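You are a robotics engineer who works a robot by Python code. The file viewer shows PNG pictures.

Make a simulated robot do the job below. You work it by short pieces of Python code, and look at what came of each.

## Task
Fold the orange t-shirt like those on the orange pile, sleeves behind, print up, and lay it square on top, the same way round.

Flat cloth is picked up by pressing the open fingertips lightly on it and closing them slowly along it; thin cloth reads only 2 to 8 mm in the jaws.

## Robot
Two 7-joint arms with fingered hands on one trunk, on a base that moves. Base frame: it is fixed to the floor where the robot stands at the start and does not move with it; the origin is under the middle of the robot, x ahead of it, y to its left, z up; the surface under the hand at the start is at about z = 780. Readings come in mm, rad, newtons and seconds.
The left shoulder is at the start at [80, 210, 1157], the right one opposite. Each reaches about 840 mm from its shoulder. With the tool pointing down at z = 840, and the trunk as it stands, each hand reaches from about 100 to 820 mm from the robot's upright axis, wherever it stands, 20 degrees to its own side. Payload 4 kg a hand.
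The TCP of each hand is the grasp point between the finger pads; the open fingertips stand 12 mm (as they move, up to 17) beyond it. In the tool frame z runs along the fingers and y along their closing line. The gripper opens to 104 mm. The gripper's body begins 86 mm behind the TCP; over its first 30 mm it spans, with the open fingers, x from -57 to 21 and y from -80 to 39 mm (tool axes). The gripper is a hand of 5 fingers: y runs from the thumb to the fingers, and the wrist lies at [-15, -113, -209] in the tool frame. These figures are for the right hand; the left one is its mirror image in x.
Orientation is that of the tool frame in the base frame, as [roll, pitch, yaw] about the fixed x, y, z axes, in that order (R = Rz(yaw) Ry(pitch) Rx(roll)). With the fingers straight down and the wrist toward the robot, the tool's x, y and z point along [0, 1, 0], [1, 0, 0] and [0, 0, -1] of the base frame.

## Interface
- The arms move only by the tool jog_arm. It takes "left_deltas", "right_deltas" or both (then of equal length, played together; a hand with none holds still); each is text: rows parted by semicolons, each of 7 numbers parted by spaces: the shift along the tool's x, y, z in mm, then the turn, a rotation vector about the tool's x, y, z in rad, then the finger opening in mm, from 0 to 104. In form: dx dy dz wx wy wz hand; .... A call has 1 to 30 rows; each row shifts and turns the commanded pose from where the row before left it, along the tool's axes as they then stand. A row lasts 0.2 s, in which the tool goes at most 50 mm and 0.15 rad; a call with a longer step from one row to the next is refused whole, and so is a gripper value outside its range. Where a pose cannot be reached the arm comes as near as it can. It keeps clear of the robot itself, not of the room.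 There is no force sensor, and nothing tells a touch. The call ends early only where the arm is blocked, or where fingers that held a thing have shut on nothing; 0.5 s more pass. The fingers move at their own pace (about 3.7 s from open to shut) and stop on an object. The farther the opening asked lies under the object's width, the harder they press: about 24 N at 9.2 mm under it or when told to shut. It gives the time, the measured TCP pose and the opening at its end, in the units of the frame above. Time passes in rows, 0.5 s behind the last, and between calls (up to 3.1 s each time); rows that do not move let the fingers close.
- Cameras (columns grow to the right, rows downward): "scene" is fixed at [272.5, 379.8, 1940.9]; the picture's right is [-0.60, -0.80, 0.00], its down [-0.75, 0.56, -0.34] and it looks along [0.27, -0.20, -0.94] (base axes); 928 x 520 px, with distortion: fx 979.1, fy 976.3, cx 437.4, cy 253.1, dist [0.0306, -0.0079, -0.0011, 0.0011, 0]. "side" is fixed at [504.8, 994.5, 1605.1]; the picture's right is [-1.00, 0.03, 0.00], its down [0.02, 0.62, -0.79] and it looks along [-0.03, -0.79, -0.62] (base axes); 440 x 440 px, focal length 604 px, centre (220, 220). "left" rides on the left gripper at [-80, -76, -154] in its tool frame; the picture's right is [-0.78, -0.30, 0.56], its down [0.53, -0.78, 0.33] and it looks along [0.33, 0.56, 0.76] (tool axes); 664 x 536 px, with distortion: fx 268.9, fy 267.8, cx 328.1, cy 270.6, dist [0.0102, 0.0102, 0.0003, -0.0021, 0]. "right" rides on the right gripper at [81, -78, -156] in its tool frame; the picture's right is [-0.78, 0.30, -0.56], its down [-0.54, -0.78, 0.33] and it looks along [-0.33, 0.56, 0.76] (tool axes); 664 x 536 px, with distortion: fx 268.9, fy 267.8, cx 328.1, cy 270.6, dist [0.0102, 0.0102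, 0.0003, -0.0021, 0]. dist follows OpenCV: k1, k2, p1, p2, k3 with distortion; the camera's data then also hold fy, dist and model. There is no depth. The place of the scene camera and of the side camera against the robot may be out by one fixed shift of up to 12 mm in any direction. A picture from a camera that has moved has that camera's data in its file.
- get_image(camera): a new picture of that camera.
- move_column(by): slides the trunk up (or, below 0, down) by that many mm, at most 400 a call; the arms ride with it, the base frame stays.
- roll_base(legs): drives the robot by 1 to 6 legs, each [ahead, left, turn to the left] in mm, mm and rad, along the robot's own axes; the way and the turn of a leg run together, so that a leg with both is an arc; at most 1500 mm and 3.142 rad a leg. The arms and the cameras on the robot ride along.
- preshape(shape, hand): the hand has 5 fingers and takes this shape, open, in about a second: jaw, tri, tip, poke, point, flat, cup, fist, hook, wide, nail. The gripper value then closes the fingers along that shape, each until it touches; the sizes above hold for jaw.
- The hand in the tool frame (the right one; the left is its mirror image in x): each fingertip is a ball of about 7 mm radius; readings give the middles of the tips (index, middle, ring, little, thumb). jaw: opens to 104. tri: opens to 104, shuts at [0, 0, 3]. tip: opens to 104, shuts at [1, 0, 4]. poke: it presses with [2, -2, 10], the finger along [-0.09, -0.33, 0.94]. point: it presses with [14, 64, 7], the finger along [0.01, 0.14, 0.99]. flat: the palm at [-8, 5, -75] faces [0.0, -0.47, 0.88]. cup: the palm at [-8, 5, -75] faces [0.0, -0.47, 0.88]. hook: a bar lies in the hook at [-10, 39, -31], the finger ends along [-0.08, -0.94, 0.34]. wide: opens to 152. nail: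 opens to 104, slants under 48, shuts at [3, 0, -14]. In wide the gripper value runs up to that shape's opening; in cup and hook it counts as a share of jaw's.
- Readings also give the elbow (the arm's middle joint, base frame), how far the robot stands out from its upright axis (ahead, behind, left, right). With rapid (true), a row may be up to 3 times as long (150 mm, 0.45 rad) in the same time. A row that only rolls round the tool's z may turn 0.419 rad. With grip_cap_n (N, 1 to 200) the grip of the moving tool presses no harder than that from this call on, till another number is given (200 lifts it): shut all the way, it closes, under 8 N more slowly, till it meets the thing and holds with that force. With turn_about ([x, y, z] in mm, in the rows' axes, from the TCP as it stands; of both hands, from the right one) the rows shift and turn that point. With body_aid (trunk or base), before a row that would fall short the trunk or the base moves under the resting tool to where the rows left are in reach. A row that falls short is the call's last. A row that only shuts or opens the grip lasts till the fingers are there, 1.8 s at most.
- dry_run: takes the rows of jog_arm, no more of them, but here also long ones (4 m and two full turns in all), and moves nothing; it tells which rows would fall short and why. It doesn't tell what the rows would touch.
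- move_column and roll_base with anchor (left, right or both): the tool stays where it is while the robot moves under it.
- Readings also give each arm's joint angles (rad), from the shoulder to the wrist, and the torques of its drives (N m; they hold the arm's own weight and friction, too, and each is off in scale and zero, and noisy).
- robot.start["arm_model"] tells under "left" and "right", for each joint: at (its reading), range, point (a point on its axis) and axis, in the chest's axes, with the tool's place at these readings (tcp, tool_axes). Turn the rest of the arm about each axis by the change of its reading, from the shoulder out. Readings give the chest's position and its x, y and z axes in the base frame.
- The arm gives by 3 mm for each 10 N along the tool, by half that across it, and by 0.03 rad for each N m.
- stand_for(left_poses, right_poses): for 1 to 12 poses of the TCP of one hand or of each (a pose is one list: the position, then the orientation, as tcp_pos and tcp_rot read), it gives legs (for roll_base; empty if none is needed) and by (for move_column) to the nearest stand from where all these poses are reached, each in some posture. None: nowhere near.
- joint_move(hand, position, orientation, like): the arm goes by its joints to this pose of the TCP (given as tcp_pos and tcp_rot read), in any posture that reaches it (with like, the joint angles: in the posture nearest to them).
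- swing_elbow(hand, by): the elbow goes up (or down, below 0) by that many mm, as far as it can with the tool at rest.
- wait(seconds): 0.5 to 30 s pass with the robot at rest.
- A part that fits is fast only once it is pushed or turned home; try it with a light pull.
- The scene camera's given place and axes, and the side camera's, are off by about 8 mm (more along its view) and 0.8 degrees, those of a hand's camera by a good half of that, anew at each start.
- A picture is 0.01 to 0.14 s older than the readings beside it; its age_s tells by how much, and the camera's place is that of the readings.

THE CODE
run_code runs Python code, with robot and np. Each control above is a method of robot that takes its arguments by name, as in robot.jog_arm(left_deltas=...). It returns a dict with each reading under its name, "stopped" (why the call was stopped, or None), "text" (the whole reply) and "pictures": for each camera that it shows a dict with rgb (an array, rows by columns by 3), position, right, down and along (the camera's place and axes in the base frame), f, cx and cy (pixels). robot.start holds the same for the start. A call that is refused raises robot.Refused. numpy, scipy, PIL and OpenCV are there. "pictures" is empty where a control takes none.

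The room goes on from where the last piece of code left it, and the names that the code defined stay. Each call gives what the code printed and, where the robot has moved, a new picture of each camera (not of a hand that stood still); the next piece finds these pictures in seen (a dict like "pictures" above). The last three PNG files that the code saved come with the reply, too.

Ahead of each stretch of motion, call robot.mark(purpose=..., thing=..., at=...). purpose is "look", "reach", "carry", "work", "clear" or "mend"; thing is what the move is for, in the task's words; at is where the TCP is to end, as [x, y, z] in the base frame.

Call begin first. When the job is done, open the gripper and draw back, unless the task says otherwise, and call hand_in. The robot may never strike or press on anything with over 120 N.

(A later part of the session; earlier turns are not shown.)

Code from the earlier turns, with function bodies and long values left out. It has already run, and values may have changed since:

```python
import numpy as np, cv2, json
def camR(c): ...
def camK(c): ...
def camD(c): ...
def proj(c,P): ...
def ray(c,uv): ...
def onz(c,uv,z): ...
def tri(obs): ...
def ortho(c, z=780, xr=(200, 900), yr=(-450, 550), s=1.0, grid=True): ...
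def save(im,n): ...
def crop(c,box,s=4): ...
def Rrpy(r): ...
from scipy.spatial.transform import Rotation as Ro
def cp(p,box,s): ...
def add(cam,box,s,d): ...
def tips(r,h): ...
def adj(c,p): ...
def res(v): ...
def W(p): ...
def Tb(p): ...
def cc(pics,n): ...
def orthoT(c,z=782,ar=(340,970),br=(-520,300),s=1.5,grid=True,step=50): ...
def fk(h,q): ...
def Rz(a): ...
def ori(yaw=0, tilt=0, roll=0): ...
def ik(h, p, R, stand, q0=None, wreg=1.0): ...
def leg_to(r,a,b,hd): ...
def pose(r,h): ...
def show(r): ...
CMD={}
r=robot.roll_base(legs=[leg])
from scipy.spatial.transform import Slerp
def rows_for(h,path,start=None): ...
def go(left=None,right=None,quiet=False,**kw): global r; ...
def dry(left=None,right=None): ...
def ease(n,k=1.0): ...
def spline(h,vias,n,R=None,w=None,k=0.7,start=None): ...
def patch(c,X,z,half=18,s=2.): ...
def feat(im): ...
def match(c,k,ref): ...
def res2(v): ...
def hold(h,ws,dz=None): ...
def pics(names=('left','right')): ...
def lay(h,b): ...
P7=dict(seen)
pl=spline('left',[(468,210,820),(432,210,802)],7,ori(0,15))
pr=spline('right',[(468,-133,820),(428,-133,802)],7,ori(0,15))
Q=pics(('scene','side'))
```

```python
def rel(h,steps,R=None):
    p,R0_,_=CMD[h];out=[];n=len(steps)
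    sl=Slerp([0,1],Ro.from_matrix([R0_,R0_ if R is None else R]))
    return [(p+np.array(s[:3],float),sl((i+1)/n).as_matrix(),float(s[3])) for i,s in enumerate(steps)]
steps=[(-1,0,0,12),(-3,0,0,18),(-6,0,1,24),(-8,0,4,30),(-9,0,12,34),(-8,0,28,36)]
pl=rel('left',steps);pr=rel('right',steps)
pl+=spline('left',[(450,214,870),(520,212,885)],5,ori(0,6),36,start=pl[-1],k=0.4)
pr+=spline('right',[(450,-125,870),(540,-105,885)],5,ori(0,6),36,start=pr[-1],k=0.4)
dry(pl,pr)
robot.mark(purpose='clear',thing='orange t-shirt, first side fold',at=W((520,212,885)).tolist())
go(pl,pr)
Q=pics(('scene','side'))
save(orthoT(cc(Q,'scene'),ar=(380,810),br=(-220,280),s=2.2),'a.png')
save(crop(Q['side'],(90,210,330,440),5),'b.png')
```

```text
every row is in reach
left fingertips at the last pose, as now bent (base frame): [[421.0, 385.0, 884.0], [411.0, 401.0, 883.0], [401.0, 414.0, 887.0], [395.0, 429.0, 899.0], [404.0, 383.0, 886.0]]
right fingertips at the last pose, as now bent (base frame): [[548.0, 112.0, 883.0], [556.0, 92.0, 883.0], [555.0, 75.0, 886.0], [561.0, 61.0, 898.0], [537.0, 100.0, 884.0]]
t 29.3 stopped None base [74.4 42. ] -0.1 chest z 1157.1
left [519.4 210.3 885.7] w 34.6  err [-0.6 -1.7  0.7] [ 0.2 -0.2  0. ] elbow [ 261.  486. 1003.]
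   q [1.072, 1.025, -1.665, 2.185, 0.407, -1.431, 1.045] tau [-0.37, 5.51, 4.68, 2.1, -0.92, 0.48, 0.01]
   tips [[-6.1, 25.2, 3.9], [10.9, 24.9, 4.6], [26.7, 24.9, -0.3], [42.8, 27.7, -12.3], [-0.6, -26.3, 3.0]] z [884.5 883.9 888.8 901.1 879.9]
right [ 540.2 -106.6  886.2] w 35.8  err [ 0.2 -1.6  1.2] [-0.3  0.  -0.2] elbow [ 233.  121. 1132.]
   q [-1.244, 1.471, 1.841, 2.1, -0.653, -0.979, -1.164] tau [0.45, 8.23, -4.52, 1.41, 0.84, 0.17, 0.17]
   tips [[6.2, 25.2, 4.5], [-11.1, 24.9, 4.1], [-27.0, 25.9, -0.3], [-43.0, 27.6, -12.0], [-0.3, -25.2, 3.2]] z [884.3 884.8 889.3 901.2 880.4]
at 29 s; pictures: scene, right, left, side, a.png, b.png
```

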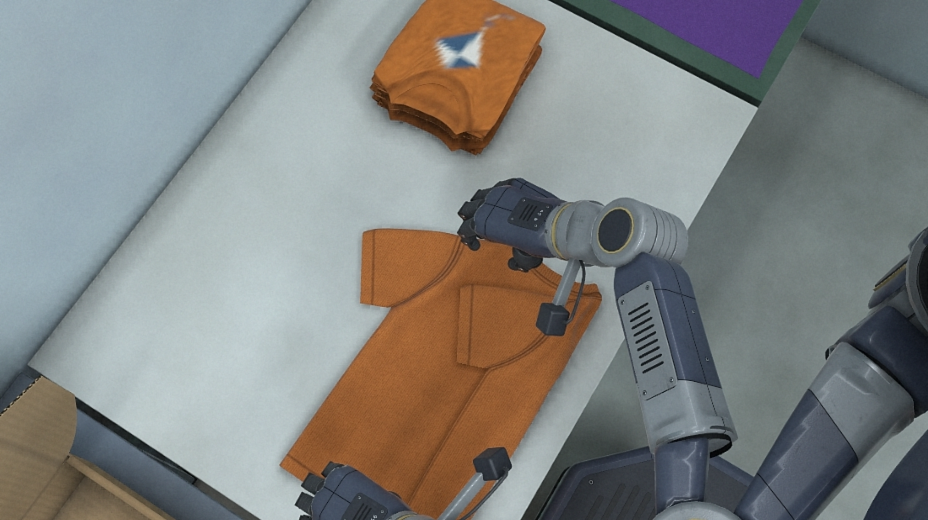

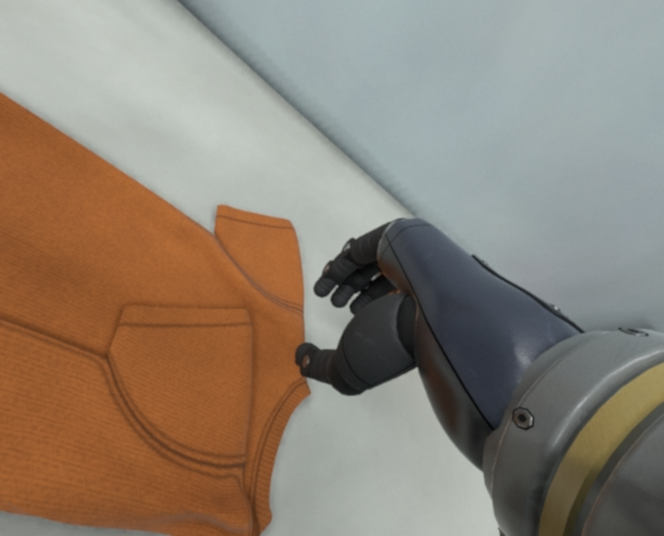

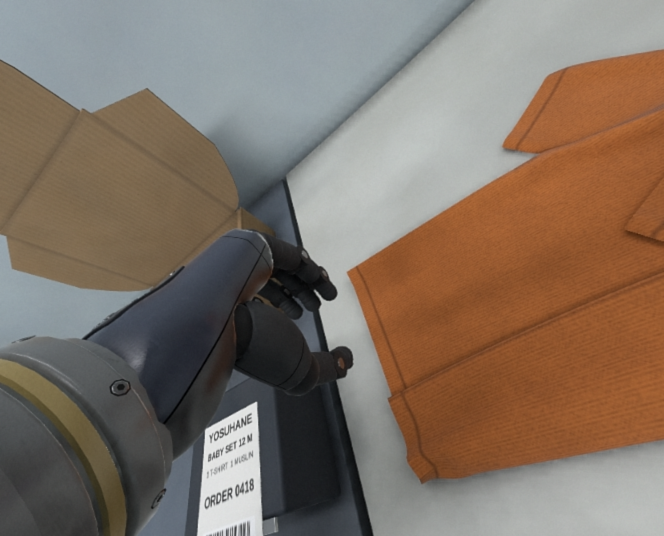

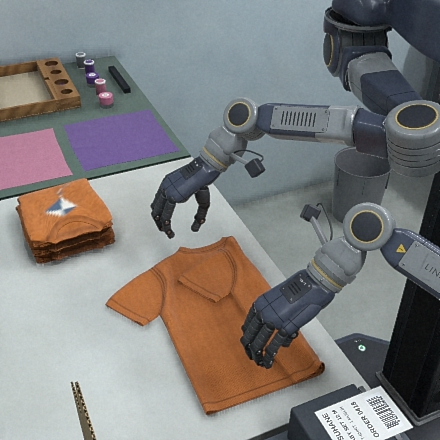

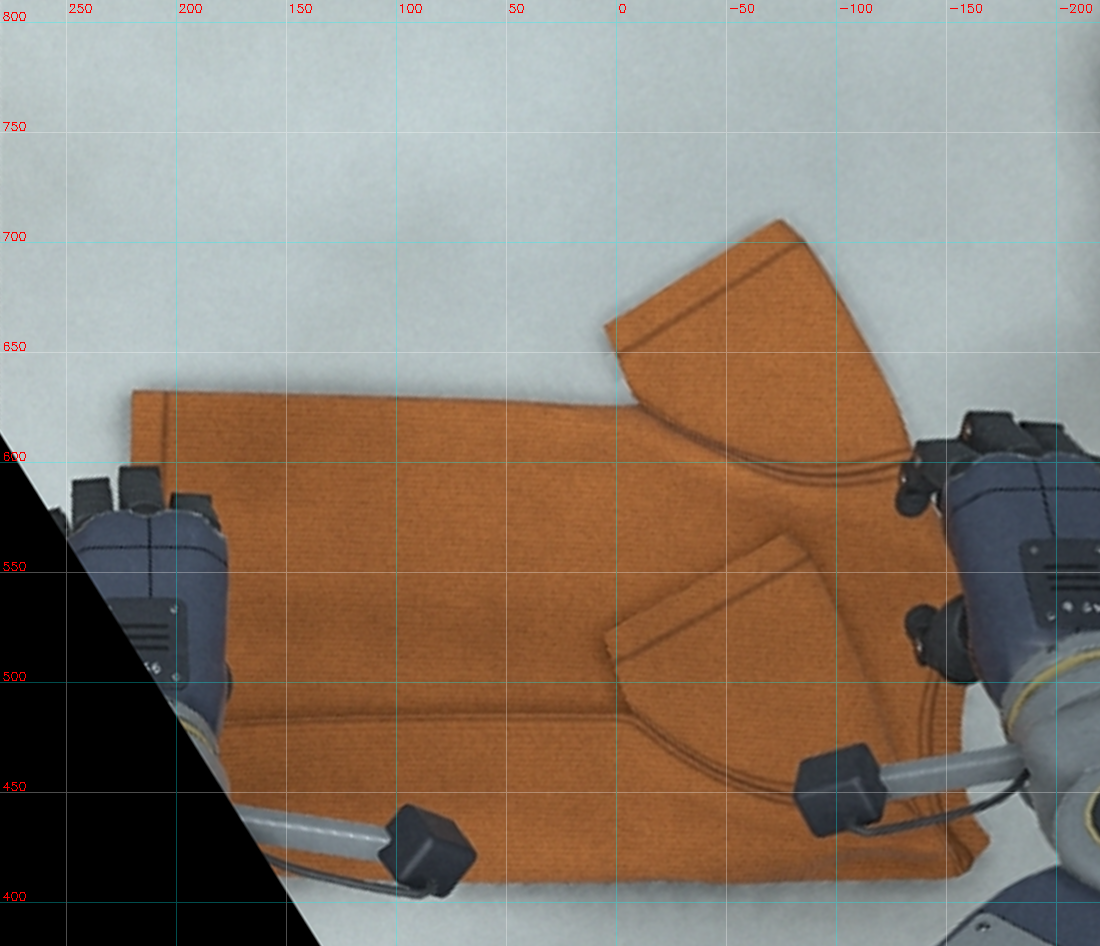

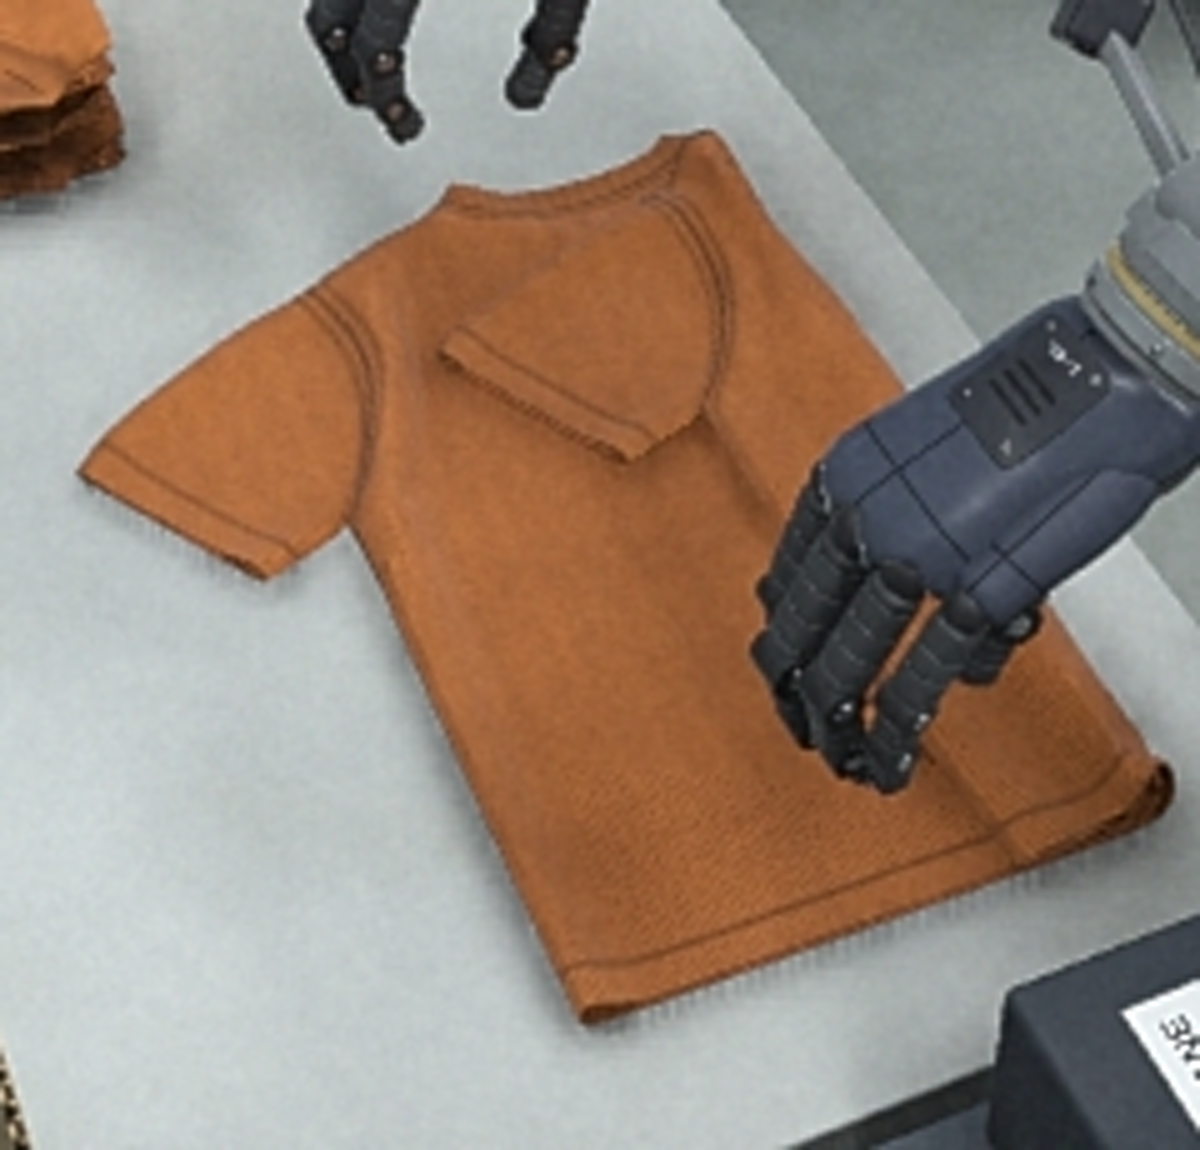

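```python
P8=dict(seen)
pl=spline('left',[(595,206,850),(612,205,802)],7,ori(0,1.0),26,k=0.8)
pr=spline('right',[(650,-78,855),(680,-71,802)],7,ori(0,1.3),32,k=0.8)
dry(pl,pr)
robot.mark(purpose='reach',thing='orange t-shirt, far hem corner and sleeve',at=W((611,204,793)).tolist())
go(pl,pr)
def marks(im,pts,ar,br,s,col=(0,255,0)):
    for p in pts: cv2.circle(im,(int(round((br[1]-p[1])*s)),int(round((ar[1]-p[0])*s))),int(7*s),col,1)
    return im
def handview(Q,h,z=783,half=80,s=4):
    p=pose(r,h)[0];ar=(int(p[0])-half,int(p[0])+half);br=(int(p[1])-half,int(p[1])+half)
    return marks(orthoT(cc(Q,h),z,ar,br,s,step=20),Tb(tips(r,h))[[0,1,2,4]],ar,br,s)
Q=pics()
save(np.hstack([handview(Q,'left'),handview(Q,'right')]),'a.png')
```

```text
every row is in reach
left fingertips at the last pose, as now bent (base frame): [[519.0, 418.0, 800.0], [512.0, 434.0, 800.0], [506.0, 449.0, 804.0], [503.0, 464.0, 816.0], [469.0, 405.0, 800.0]]
right fingertips at the last pose, as now bent (base frame): [[681.0, 198.0, 799.0], [687.0, 182.0, 799.0], [694.0, 167.0, 803.0], [701.0, 153.0, 815.0], [636.0, 174.0, 799.0]]
t 31.8 stopped None base [74.4 42. ] -0.1 chest z 1156.3
left [611.  204.1 803.5] w 25.2  err [-1.  -0.9  1.5] [-0.1 -0.2  0. ] elbow [304. 454. 992.]
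   q [0.857, 0.986, -1.618, 1.696, 0.459, -1.173, 0.948] tau [0.1, 7.31, 5.31, 2.89, -0.66, 0.53, -0.01]
   tips [[-6.0, 20.0, 4.4], [9.5, 20.4, 4.0], [27.1, 21.7, -0.6], [43.0, 21.4, -12.0], [-0.3, -20.6, 3.2]] z [799.5 799.9 804.5 815.9 799.9]
right [680.1 -72.2 803. ] w 31.4  err [ 0.1 -1.2  1. ] [ 0.  -0.2  0. ] elbow [ 323.   74. 1103.]
   q [-0.901, 1.372, 1.866, 1.382, -0.911, -0.714, -0.836] tau [0.55, 12.41, -4.9, 0.87, 0.49, 0.32, 0.17]
   tips [[5.7, 22.9, 3.9], [-10.5, 23.2, 4.4], [-27.1, 23.9, 0.4], [-42.4, 26.1, -11.9], [0.0, -24.0, 3.2]] z [799.7 799.2 803.2 815.6 799.2]
at 32 s; pictures: scene, right, left, side, a.png
```

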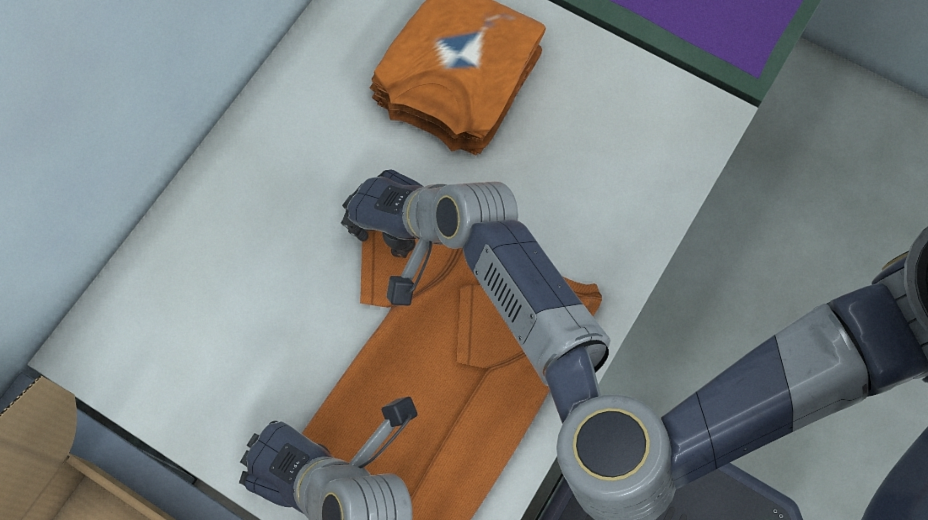

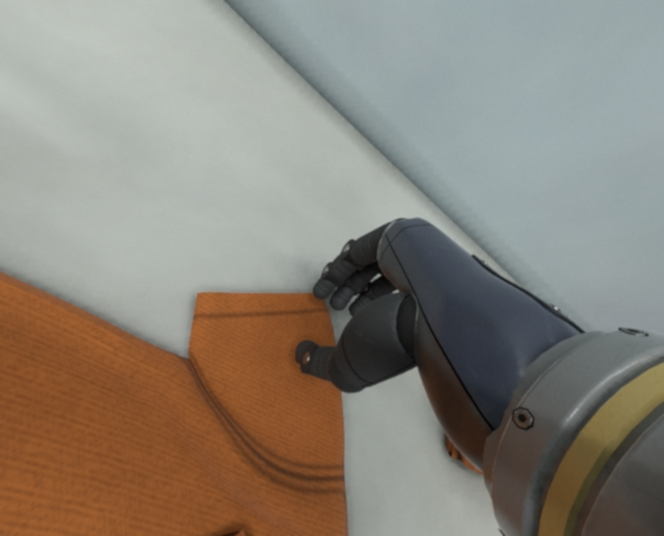

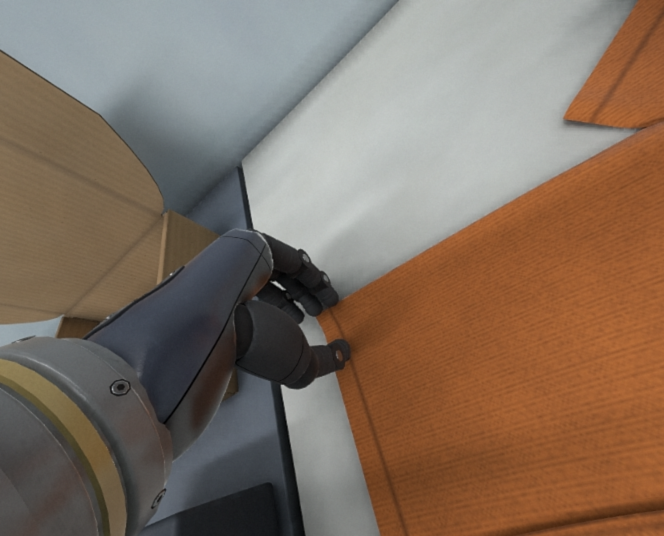

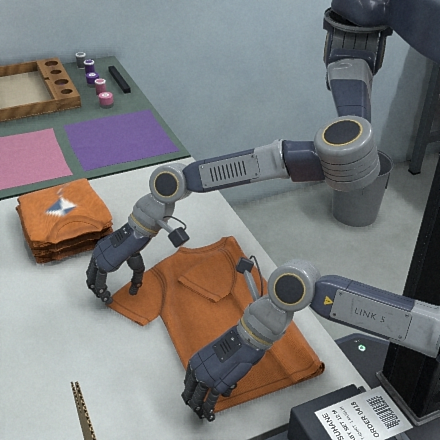

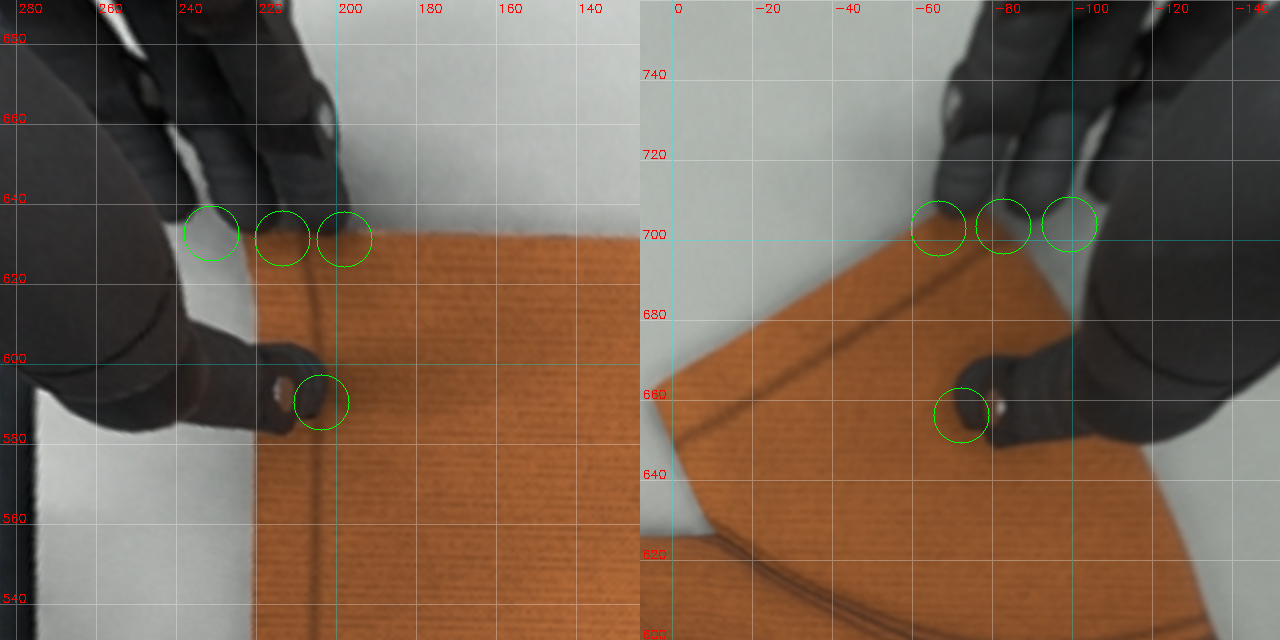

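```python
go(spline('left',[(610,205,788)],3),spline('right',[(678,-70,788.5)],3))
robot.mark(purpose='work',thing='pinch the far hem corner and sleeve of the orange t-shirt',at=W((610,204,792)).tolist())
go(hold('left',[26,26,22,18,14,10,0,0]),hold('right',[28,24,20,16,13,10,0,0]))
Q=pics(('left','right','scene'))
save(np.hstack([crop(Q['left'],(230,200,450,420),4),crop(Q['right'],(200,200,420,420),4)]),'a.png')
save(orthoT(cc(Q,'scene'),ar=(380,810),br=(-220,280),s=2.2),'b.png')
```

```text
t 32.9 stopped None base [74.4 42. ] -0.1 chest z 1156.8
left [608.8 203.1 793. ] w 25.7  err [-1.2 -1.9  5. ] [-0.2 -0.2  0. ] elbow [300. 451. 986.]
   q [0.862, 0.962, -1.635, 1.679, 0.433, -1.147, 0.948] tau [-0.67, 6.22, 3.25, 1.3, -0.16, -0.01, -0.06]
   tips [[-6.0, 20.0, 4.4], [9.5, 20.4, 4.0], [27.1, 21.7, -0.6], [43.0, 21.4, -12.0], [0.6, -19.0, 3.6]] z [789.  789.4 793.9 805.3 789. ]
right [678.5 -70.8 793.3] w 31.7  err [ 0.5 -0.8  4.8] [ 0.  -0.2  0.1] elbow [ 325.   73. 1100.]
   q [-0.895, 1.36, 1.89, 1.361, -0.897, -0.686, -0.846] tau [0.65, 10.28, -3.25, -0.39, 0.12, -0.11, 0.19]
   tips [[5.7, 22.9, 3.9], [-10.5, 23.2, 4.4], [-27.1, 23.9, 0.4], [-42.4, 26.1, -11.9], [-0.9, -23.1, 3.0]] z [790.  789.5 793.5 805.9 789.7]
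t 36.1 stopped None base [74.4 42. ] -0.1 chest z 1156.6
left [608.9 203.3 791.2] w 7.2  err [-1.1 -1.7  3.2] [-0.2 -0.3  0. ] elbow [300. 451. 985.]
   q [0.864, 0.958, -1.641, 1.679, 0.426, -1.143, 0.951] tau [0.06, 6.74, 4.12, 2.11, -0.36, 0.1, -0.04]
   tips [[-3.8, 11.5, 3.2], [10.0, 9.5, 3.1], [27.1, 6.6, -0.8], [43.3, 9.0, -12.0], [-1.0, -4.1, 0.4]] z [788.3 788.3 792.  803.2 790.7]
right [678.5 -70.5 791.7] w 7.7  err [ 0.5 -0.5  3.2] [ 0.  -0.4  0.1] elbow [ 324.   73. 1099.]
   q [-0.899, 1.354, 1.89, 1.365, -0.883, -0.684, -0.855] tau [0.62, 10.28, -3.63, 0.45, 0.11, 0.01, 0.08]
   tips [[4.9, 11.9, 3.1], [-10.2, 9.8, 1.6], [-26.8, 8.1, -0.7], [-42.4, 10.1, -12.3], [1.0, -1.1, -0.1]] z [789.  790.4 792.6 804.3 791.8]
at 37 s; pictures: scene, right, left, side, a.png, b.png
```

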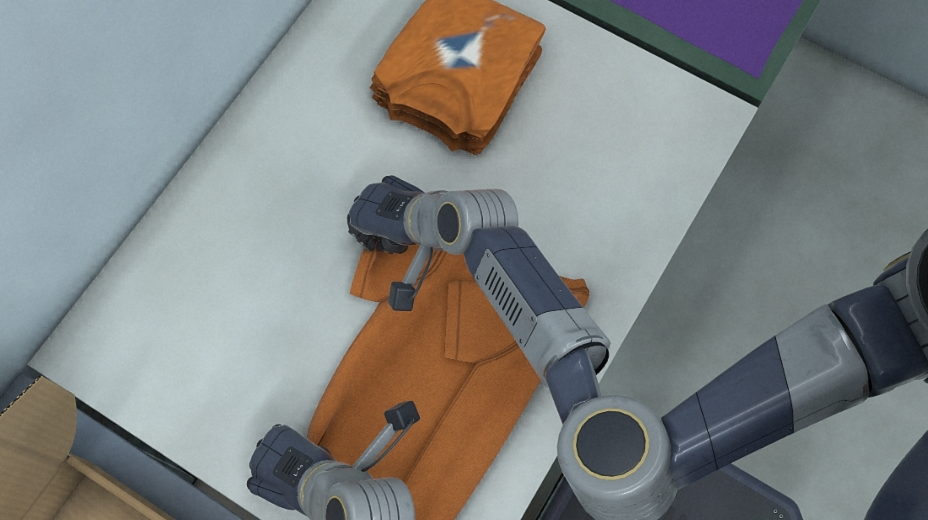

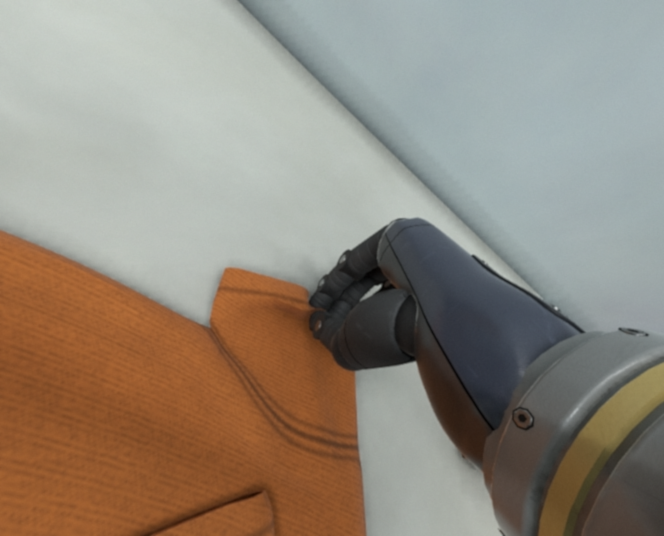

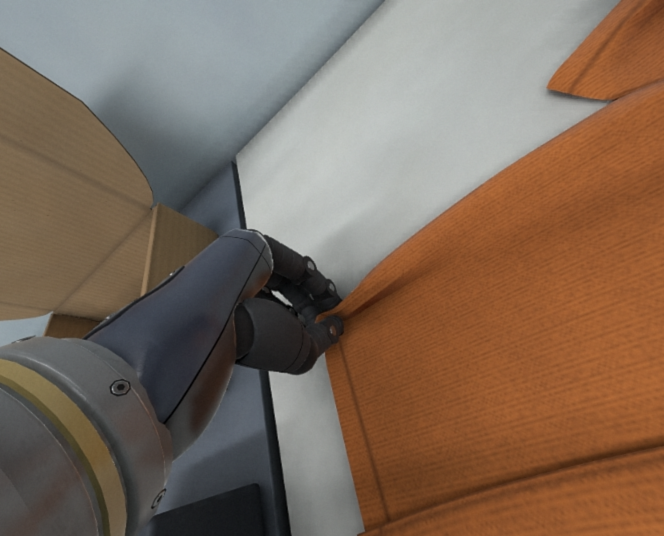

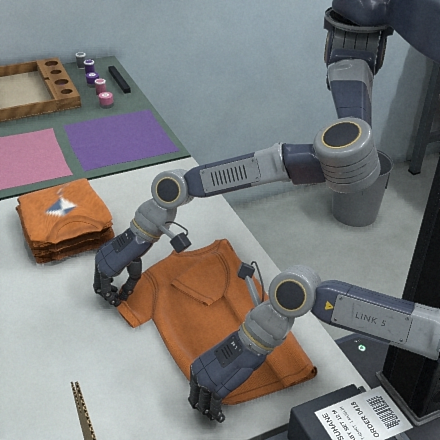

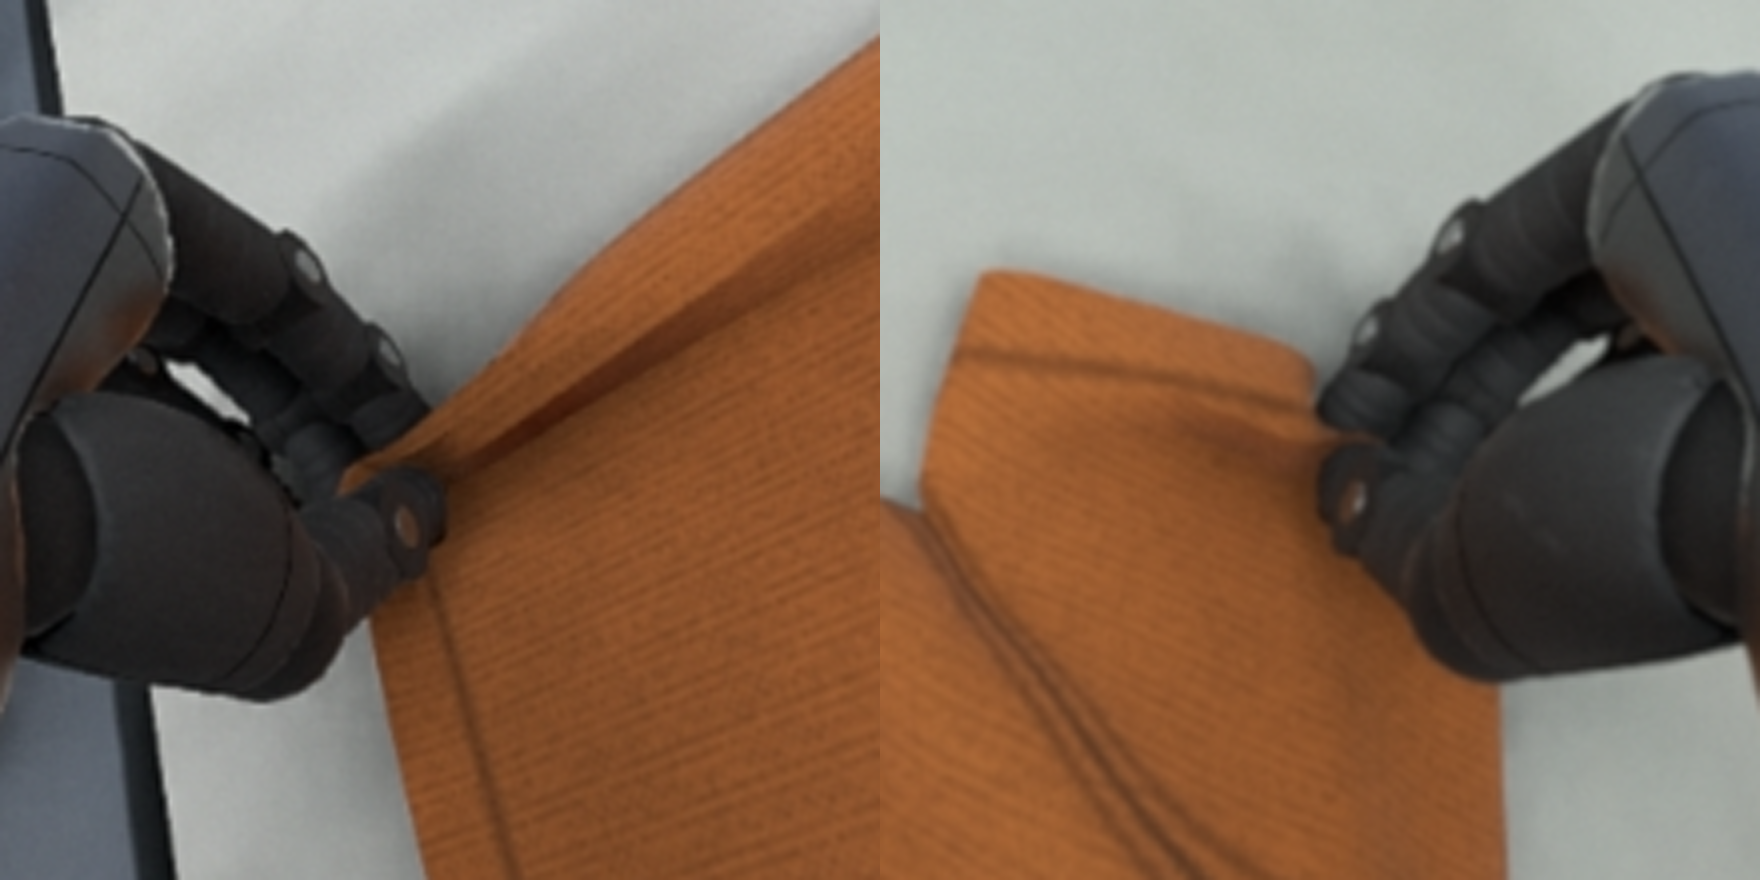

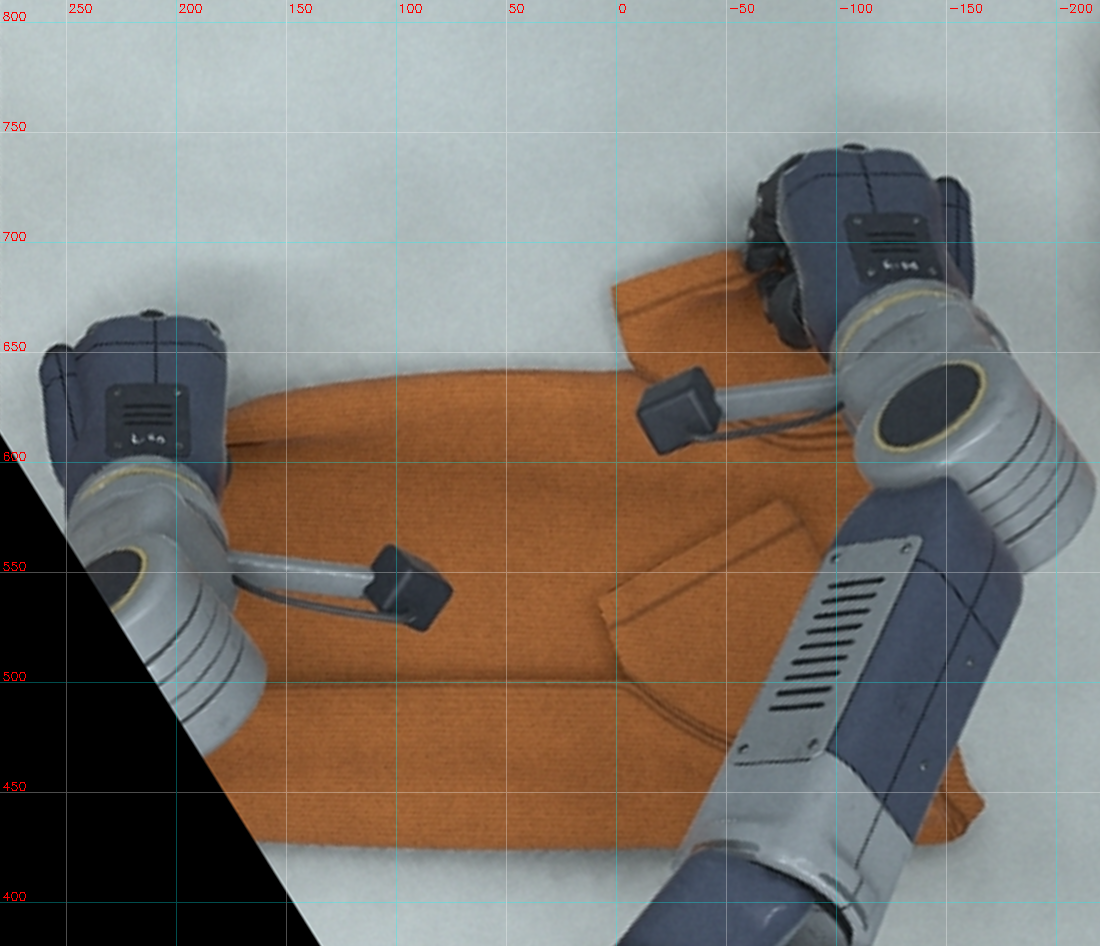

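```python
def arc(h,c,rad,b,angs,tilts,w=0):
    return [(np.array([c[0]+ra*np.cos(np.radians(t)),b,c[1]+ra*np.sin(np.radians(t))]),ori(0,ti),w) for ra,t,ti in zip(rad,angs,tilts)]
n=14;u=ease(n,0.6)
angs=5+u*145
pl=arc('left',(584,787),26+10*np.sin(np.pi*u*0.85),205,angs,1+u*21)
pr=arc('right',(589,784),89+3*np.sin(np.pi*u),-70,angs+0*u,1.3+u*15)
print([p[0].round(0).tolist() for p in pl]);print([p[0].round(0).tolist() for p in pr])
dry(pl,pr)
robot.mark(purpose='work',thing='fold the second side and sleeve of the orange t-shirt behind',at=W((497,-70,805)).tolist())
go(pl,pr)
Q=pics(('left','right','scene','side'))
save(crop(Q['side'],(90,210,330,440),5),'a.png')
save(orthoT(cc(Q,'scene'),z=788,ar=(380,710),br=(-220,280),s=2.4),'b.png')
```

```text
[[611.0, 205.0, 792.0], [611.0, 205.0, 796.0], [611.0, 205.0, 801.0], [609.0, 205.0, 807.0], [605.0, 205.0, 813.0], [599.0, 205.0, 818.0], [592.0, 205.0, 822.0], [583.0, 205.0, 823.0], [575.0, 205.0, 822.0], [569.0, 205.0, 818.0], [564.0, 205.0, 814.0], [560.0, 205.0, 809.0], [558.0, 205.0, 805.0], [558.0, 205.0, 802.0]]
[[677.0, -70.0, 800.0], [674.0, -70.0, 812.0], [669.0, -70.0, 826.0], [660.0, -70.0, 841.0], [646.0, -70.0, 855.0], [629.0, -70.0, 867.0], [609.0, -70.0, 874.0], [588.0, -70.0, 876.0], [567.0, -70.0, 873.0], [549.0, -70.0, 866.0], [534.0, -70.0, 856.0], [523.0, -70.0, 845.0], [516.0, -70.0, 836.0], [512.0, -70.0, 828.0]]
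every row is in reach
left fingertips at the last pose, as now bent (base frame): [[456.0, 391.0, 804.0], [446.0, 408.0, 804.0], [438.0, 421.0, 806.0], [429.0, 434.0, 818.0], [441.0, 390.0, 803.0]]
right fingertips at the last pose, as now bent (base frame): [[511.0, 131.0, 829.0], [515.0, 115.0, 829.0], [519.0, 99.0, 831.0], [523.0, 84.0, 843.0], [502.0, 122.0, 829.0]]
t 40.0 stopped None base [74.4 42. ] -0.1 chest z 1157.1
left [556.7 203.9 804.1] w 0.0  err [-0.9 -1.1  1.8] [0.1 0.2 0.2] elbow [199. 463. 949.]
   q [1.283, 0.77, -2.07, 1.974, -0.276, -1.012, 1.218] tau [-0.46, 4.1, 4.06, 3.7, -0.95, 0.28, 0.02]
   tips [[-11.8, 10.2, 5.5], [11.3, 4.2, 2.8], [27.1, 2.7, 0.6], [42.6, 3.5, -12.1], [-3.9, -0.8, 1.0]] z [802.8 803.1 804.6 816.7 802.9]
right [512.5 -71.4 828.9] w 5.8  err [ 0.6 -1.4  0.4] [-0.2  0.2  0.1] elbow [ 122.  110. 1049.]
   q [-1.627, 1.168, 2.117, 2.114, -0.103, -0.742, -1.124] tau [0.89, 7.25, -4.27, 3.71, 0.66, 0.17, 0.23]
   tips [[4.0, 11.1, 4.4], [-10.6, 8.6, 2.1], [-27.7, 6.1, 0.3], [-42.8, 9.8, -12.4], [0.4, -1.4, 0.2]] z [827.7 829.3 830.4 843.7 828.3]
at 42 s; pictures: scene, right, left, side, a.png, b.png
```

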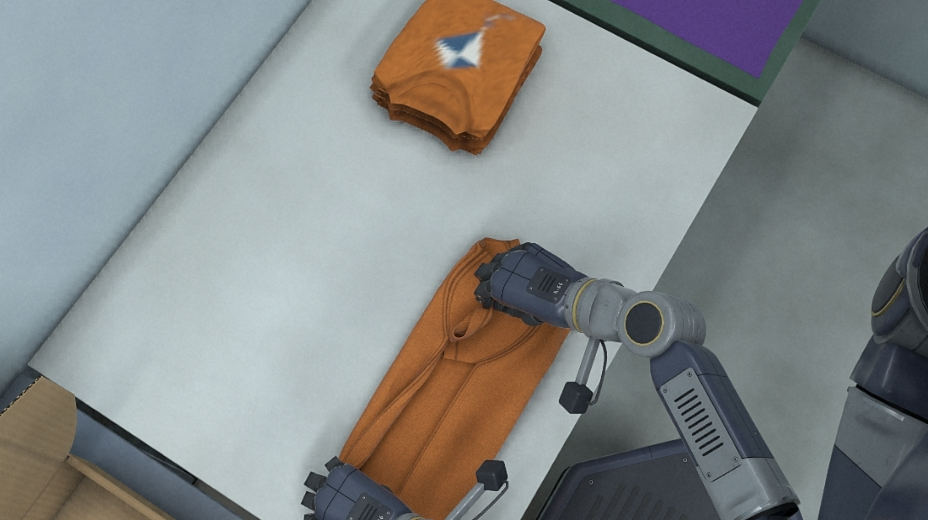

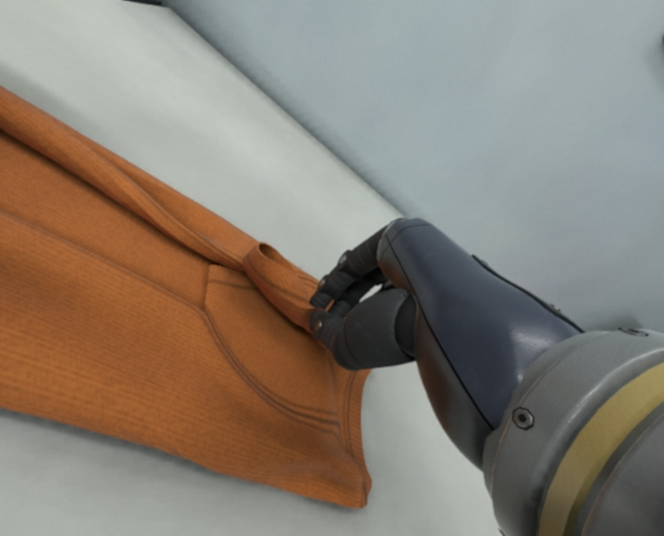

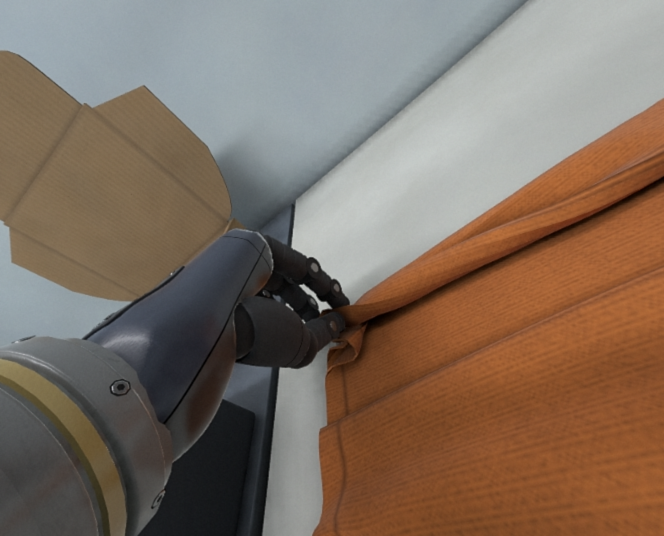

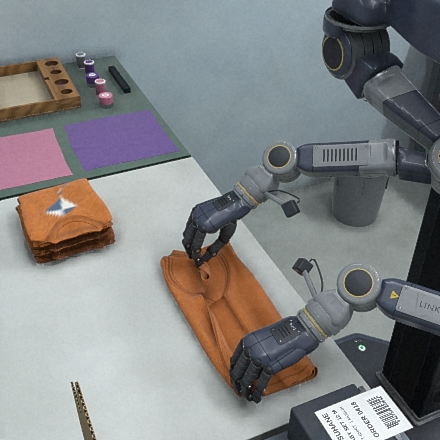

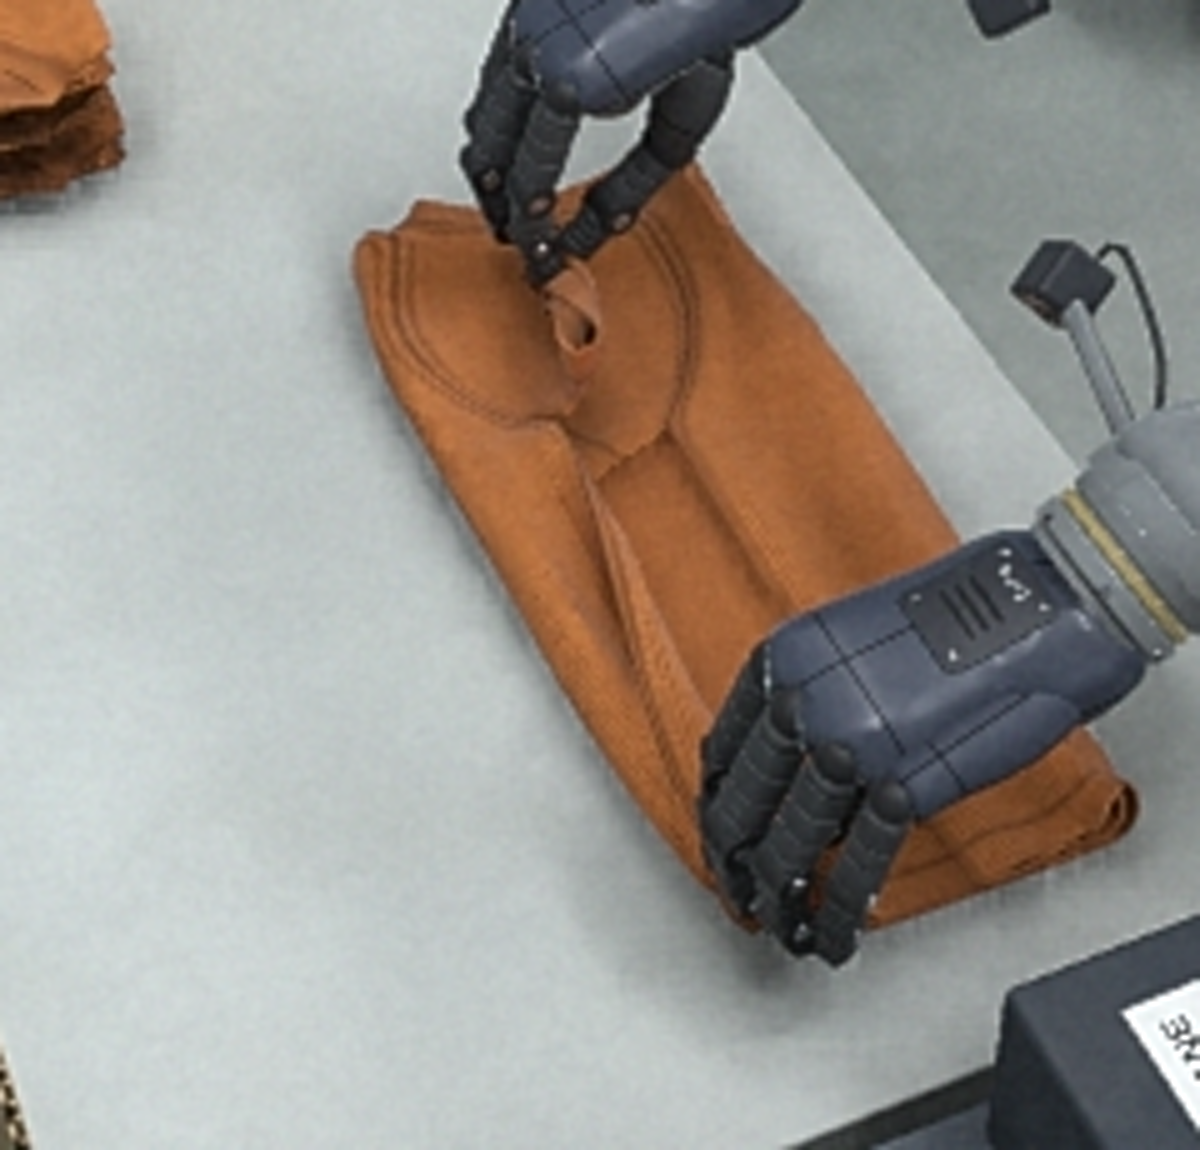

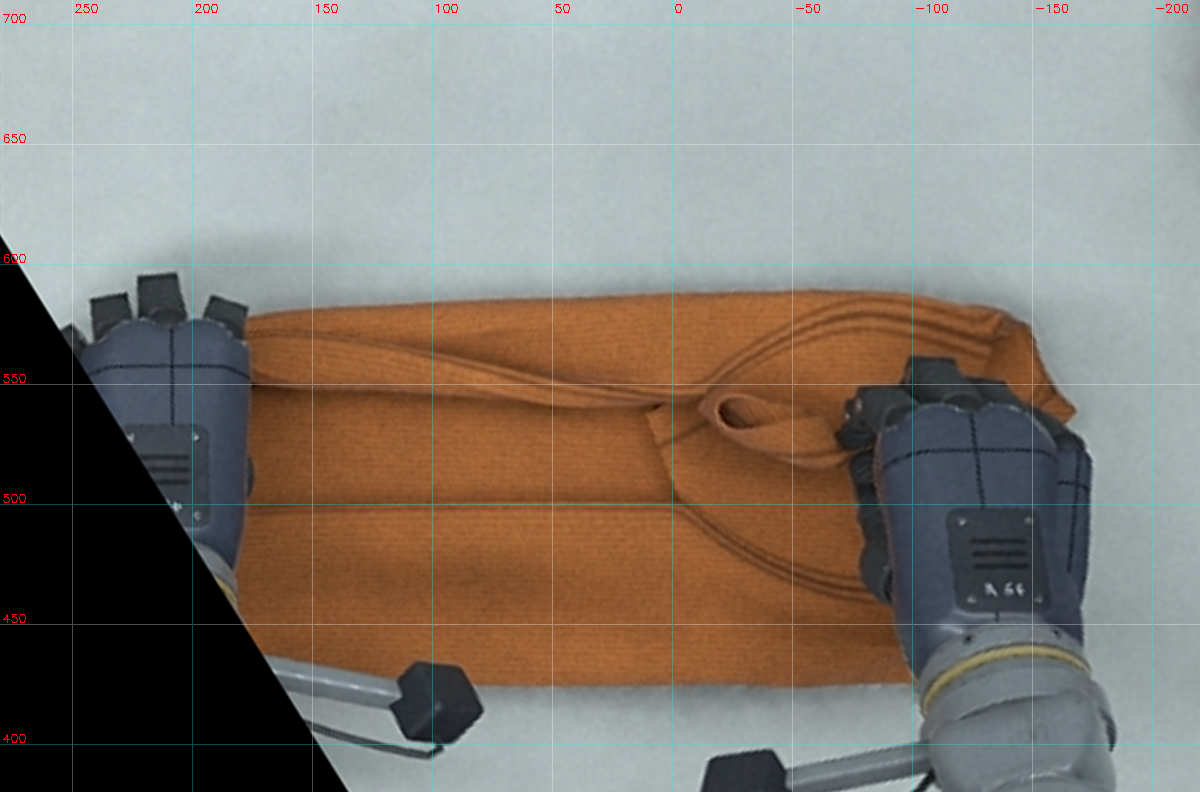

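```python
P9=dict(seen)
save(crop(P9['left'],(280,240,480,440),6),'a.png')
save(crop(P9['right'],(160,200,400,400),5),'b.png')
save(crop(P9['side'],(220,340,330,420),10),'c.png')
```

```text
at 42 s; pictures: a.png, b.png, c.png
```

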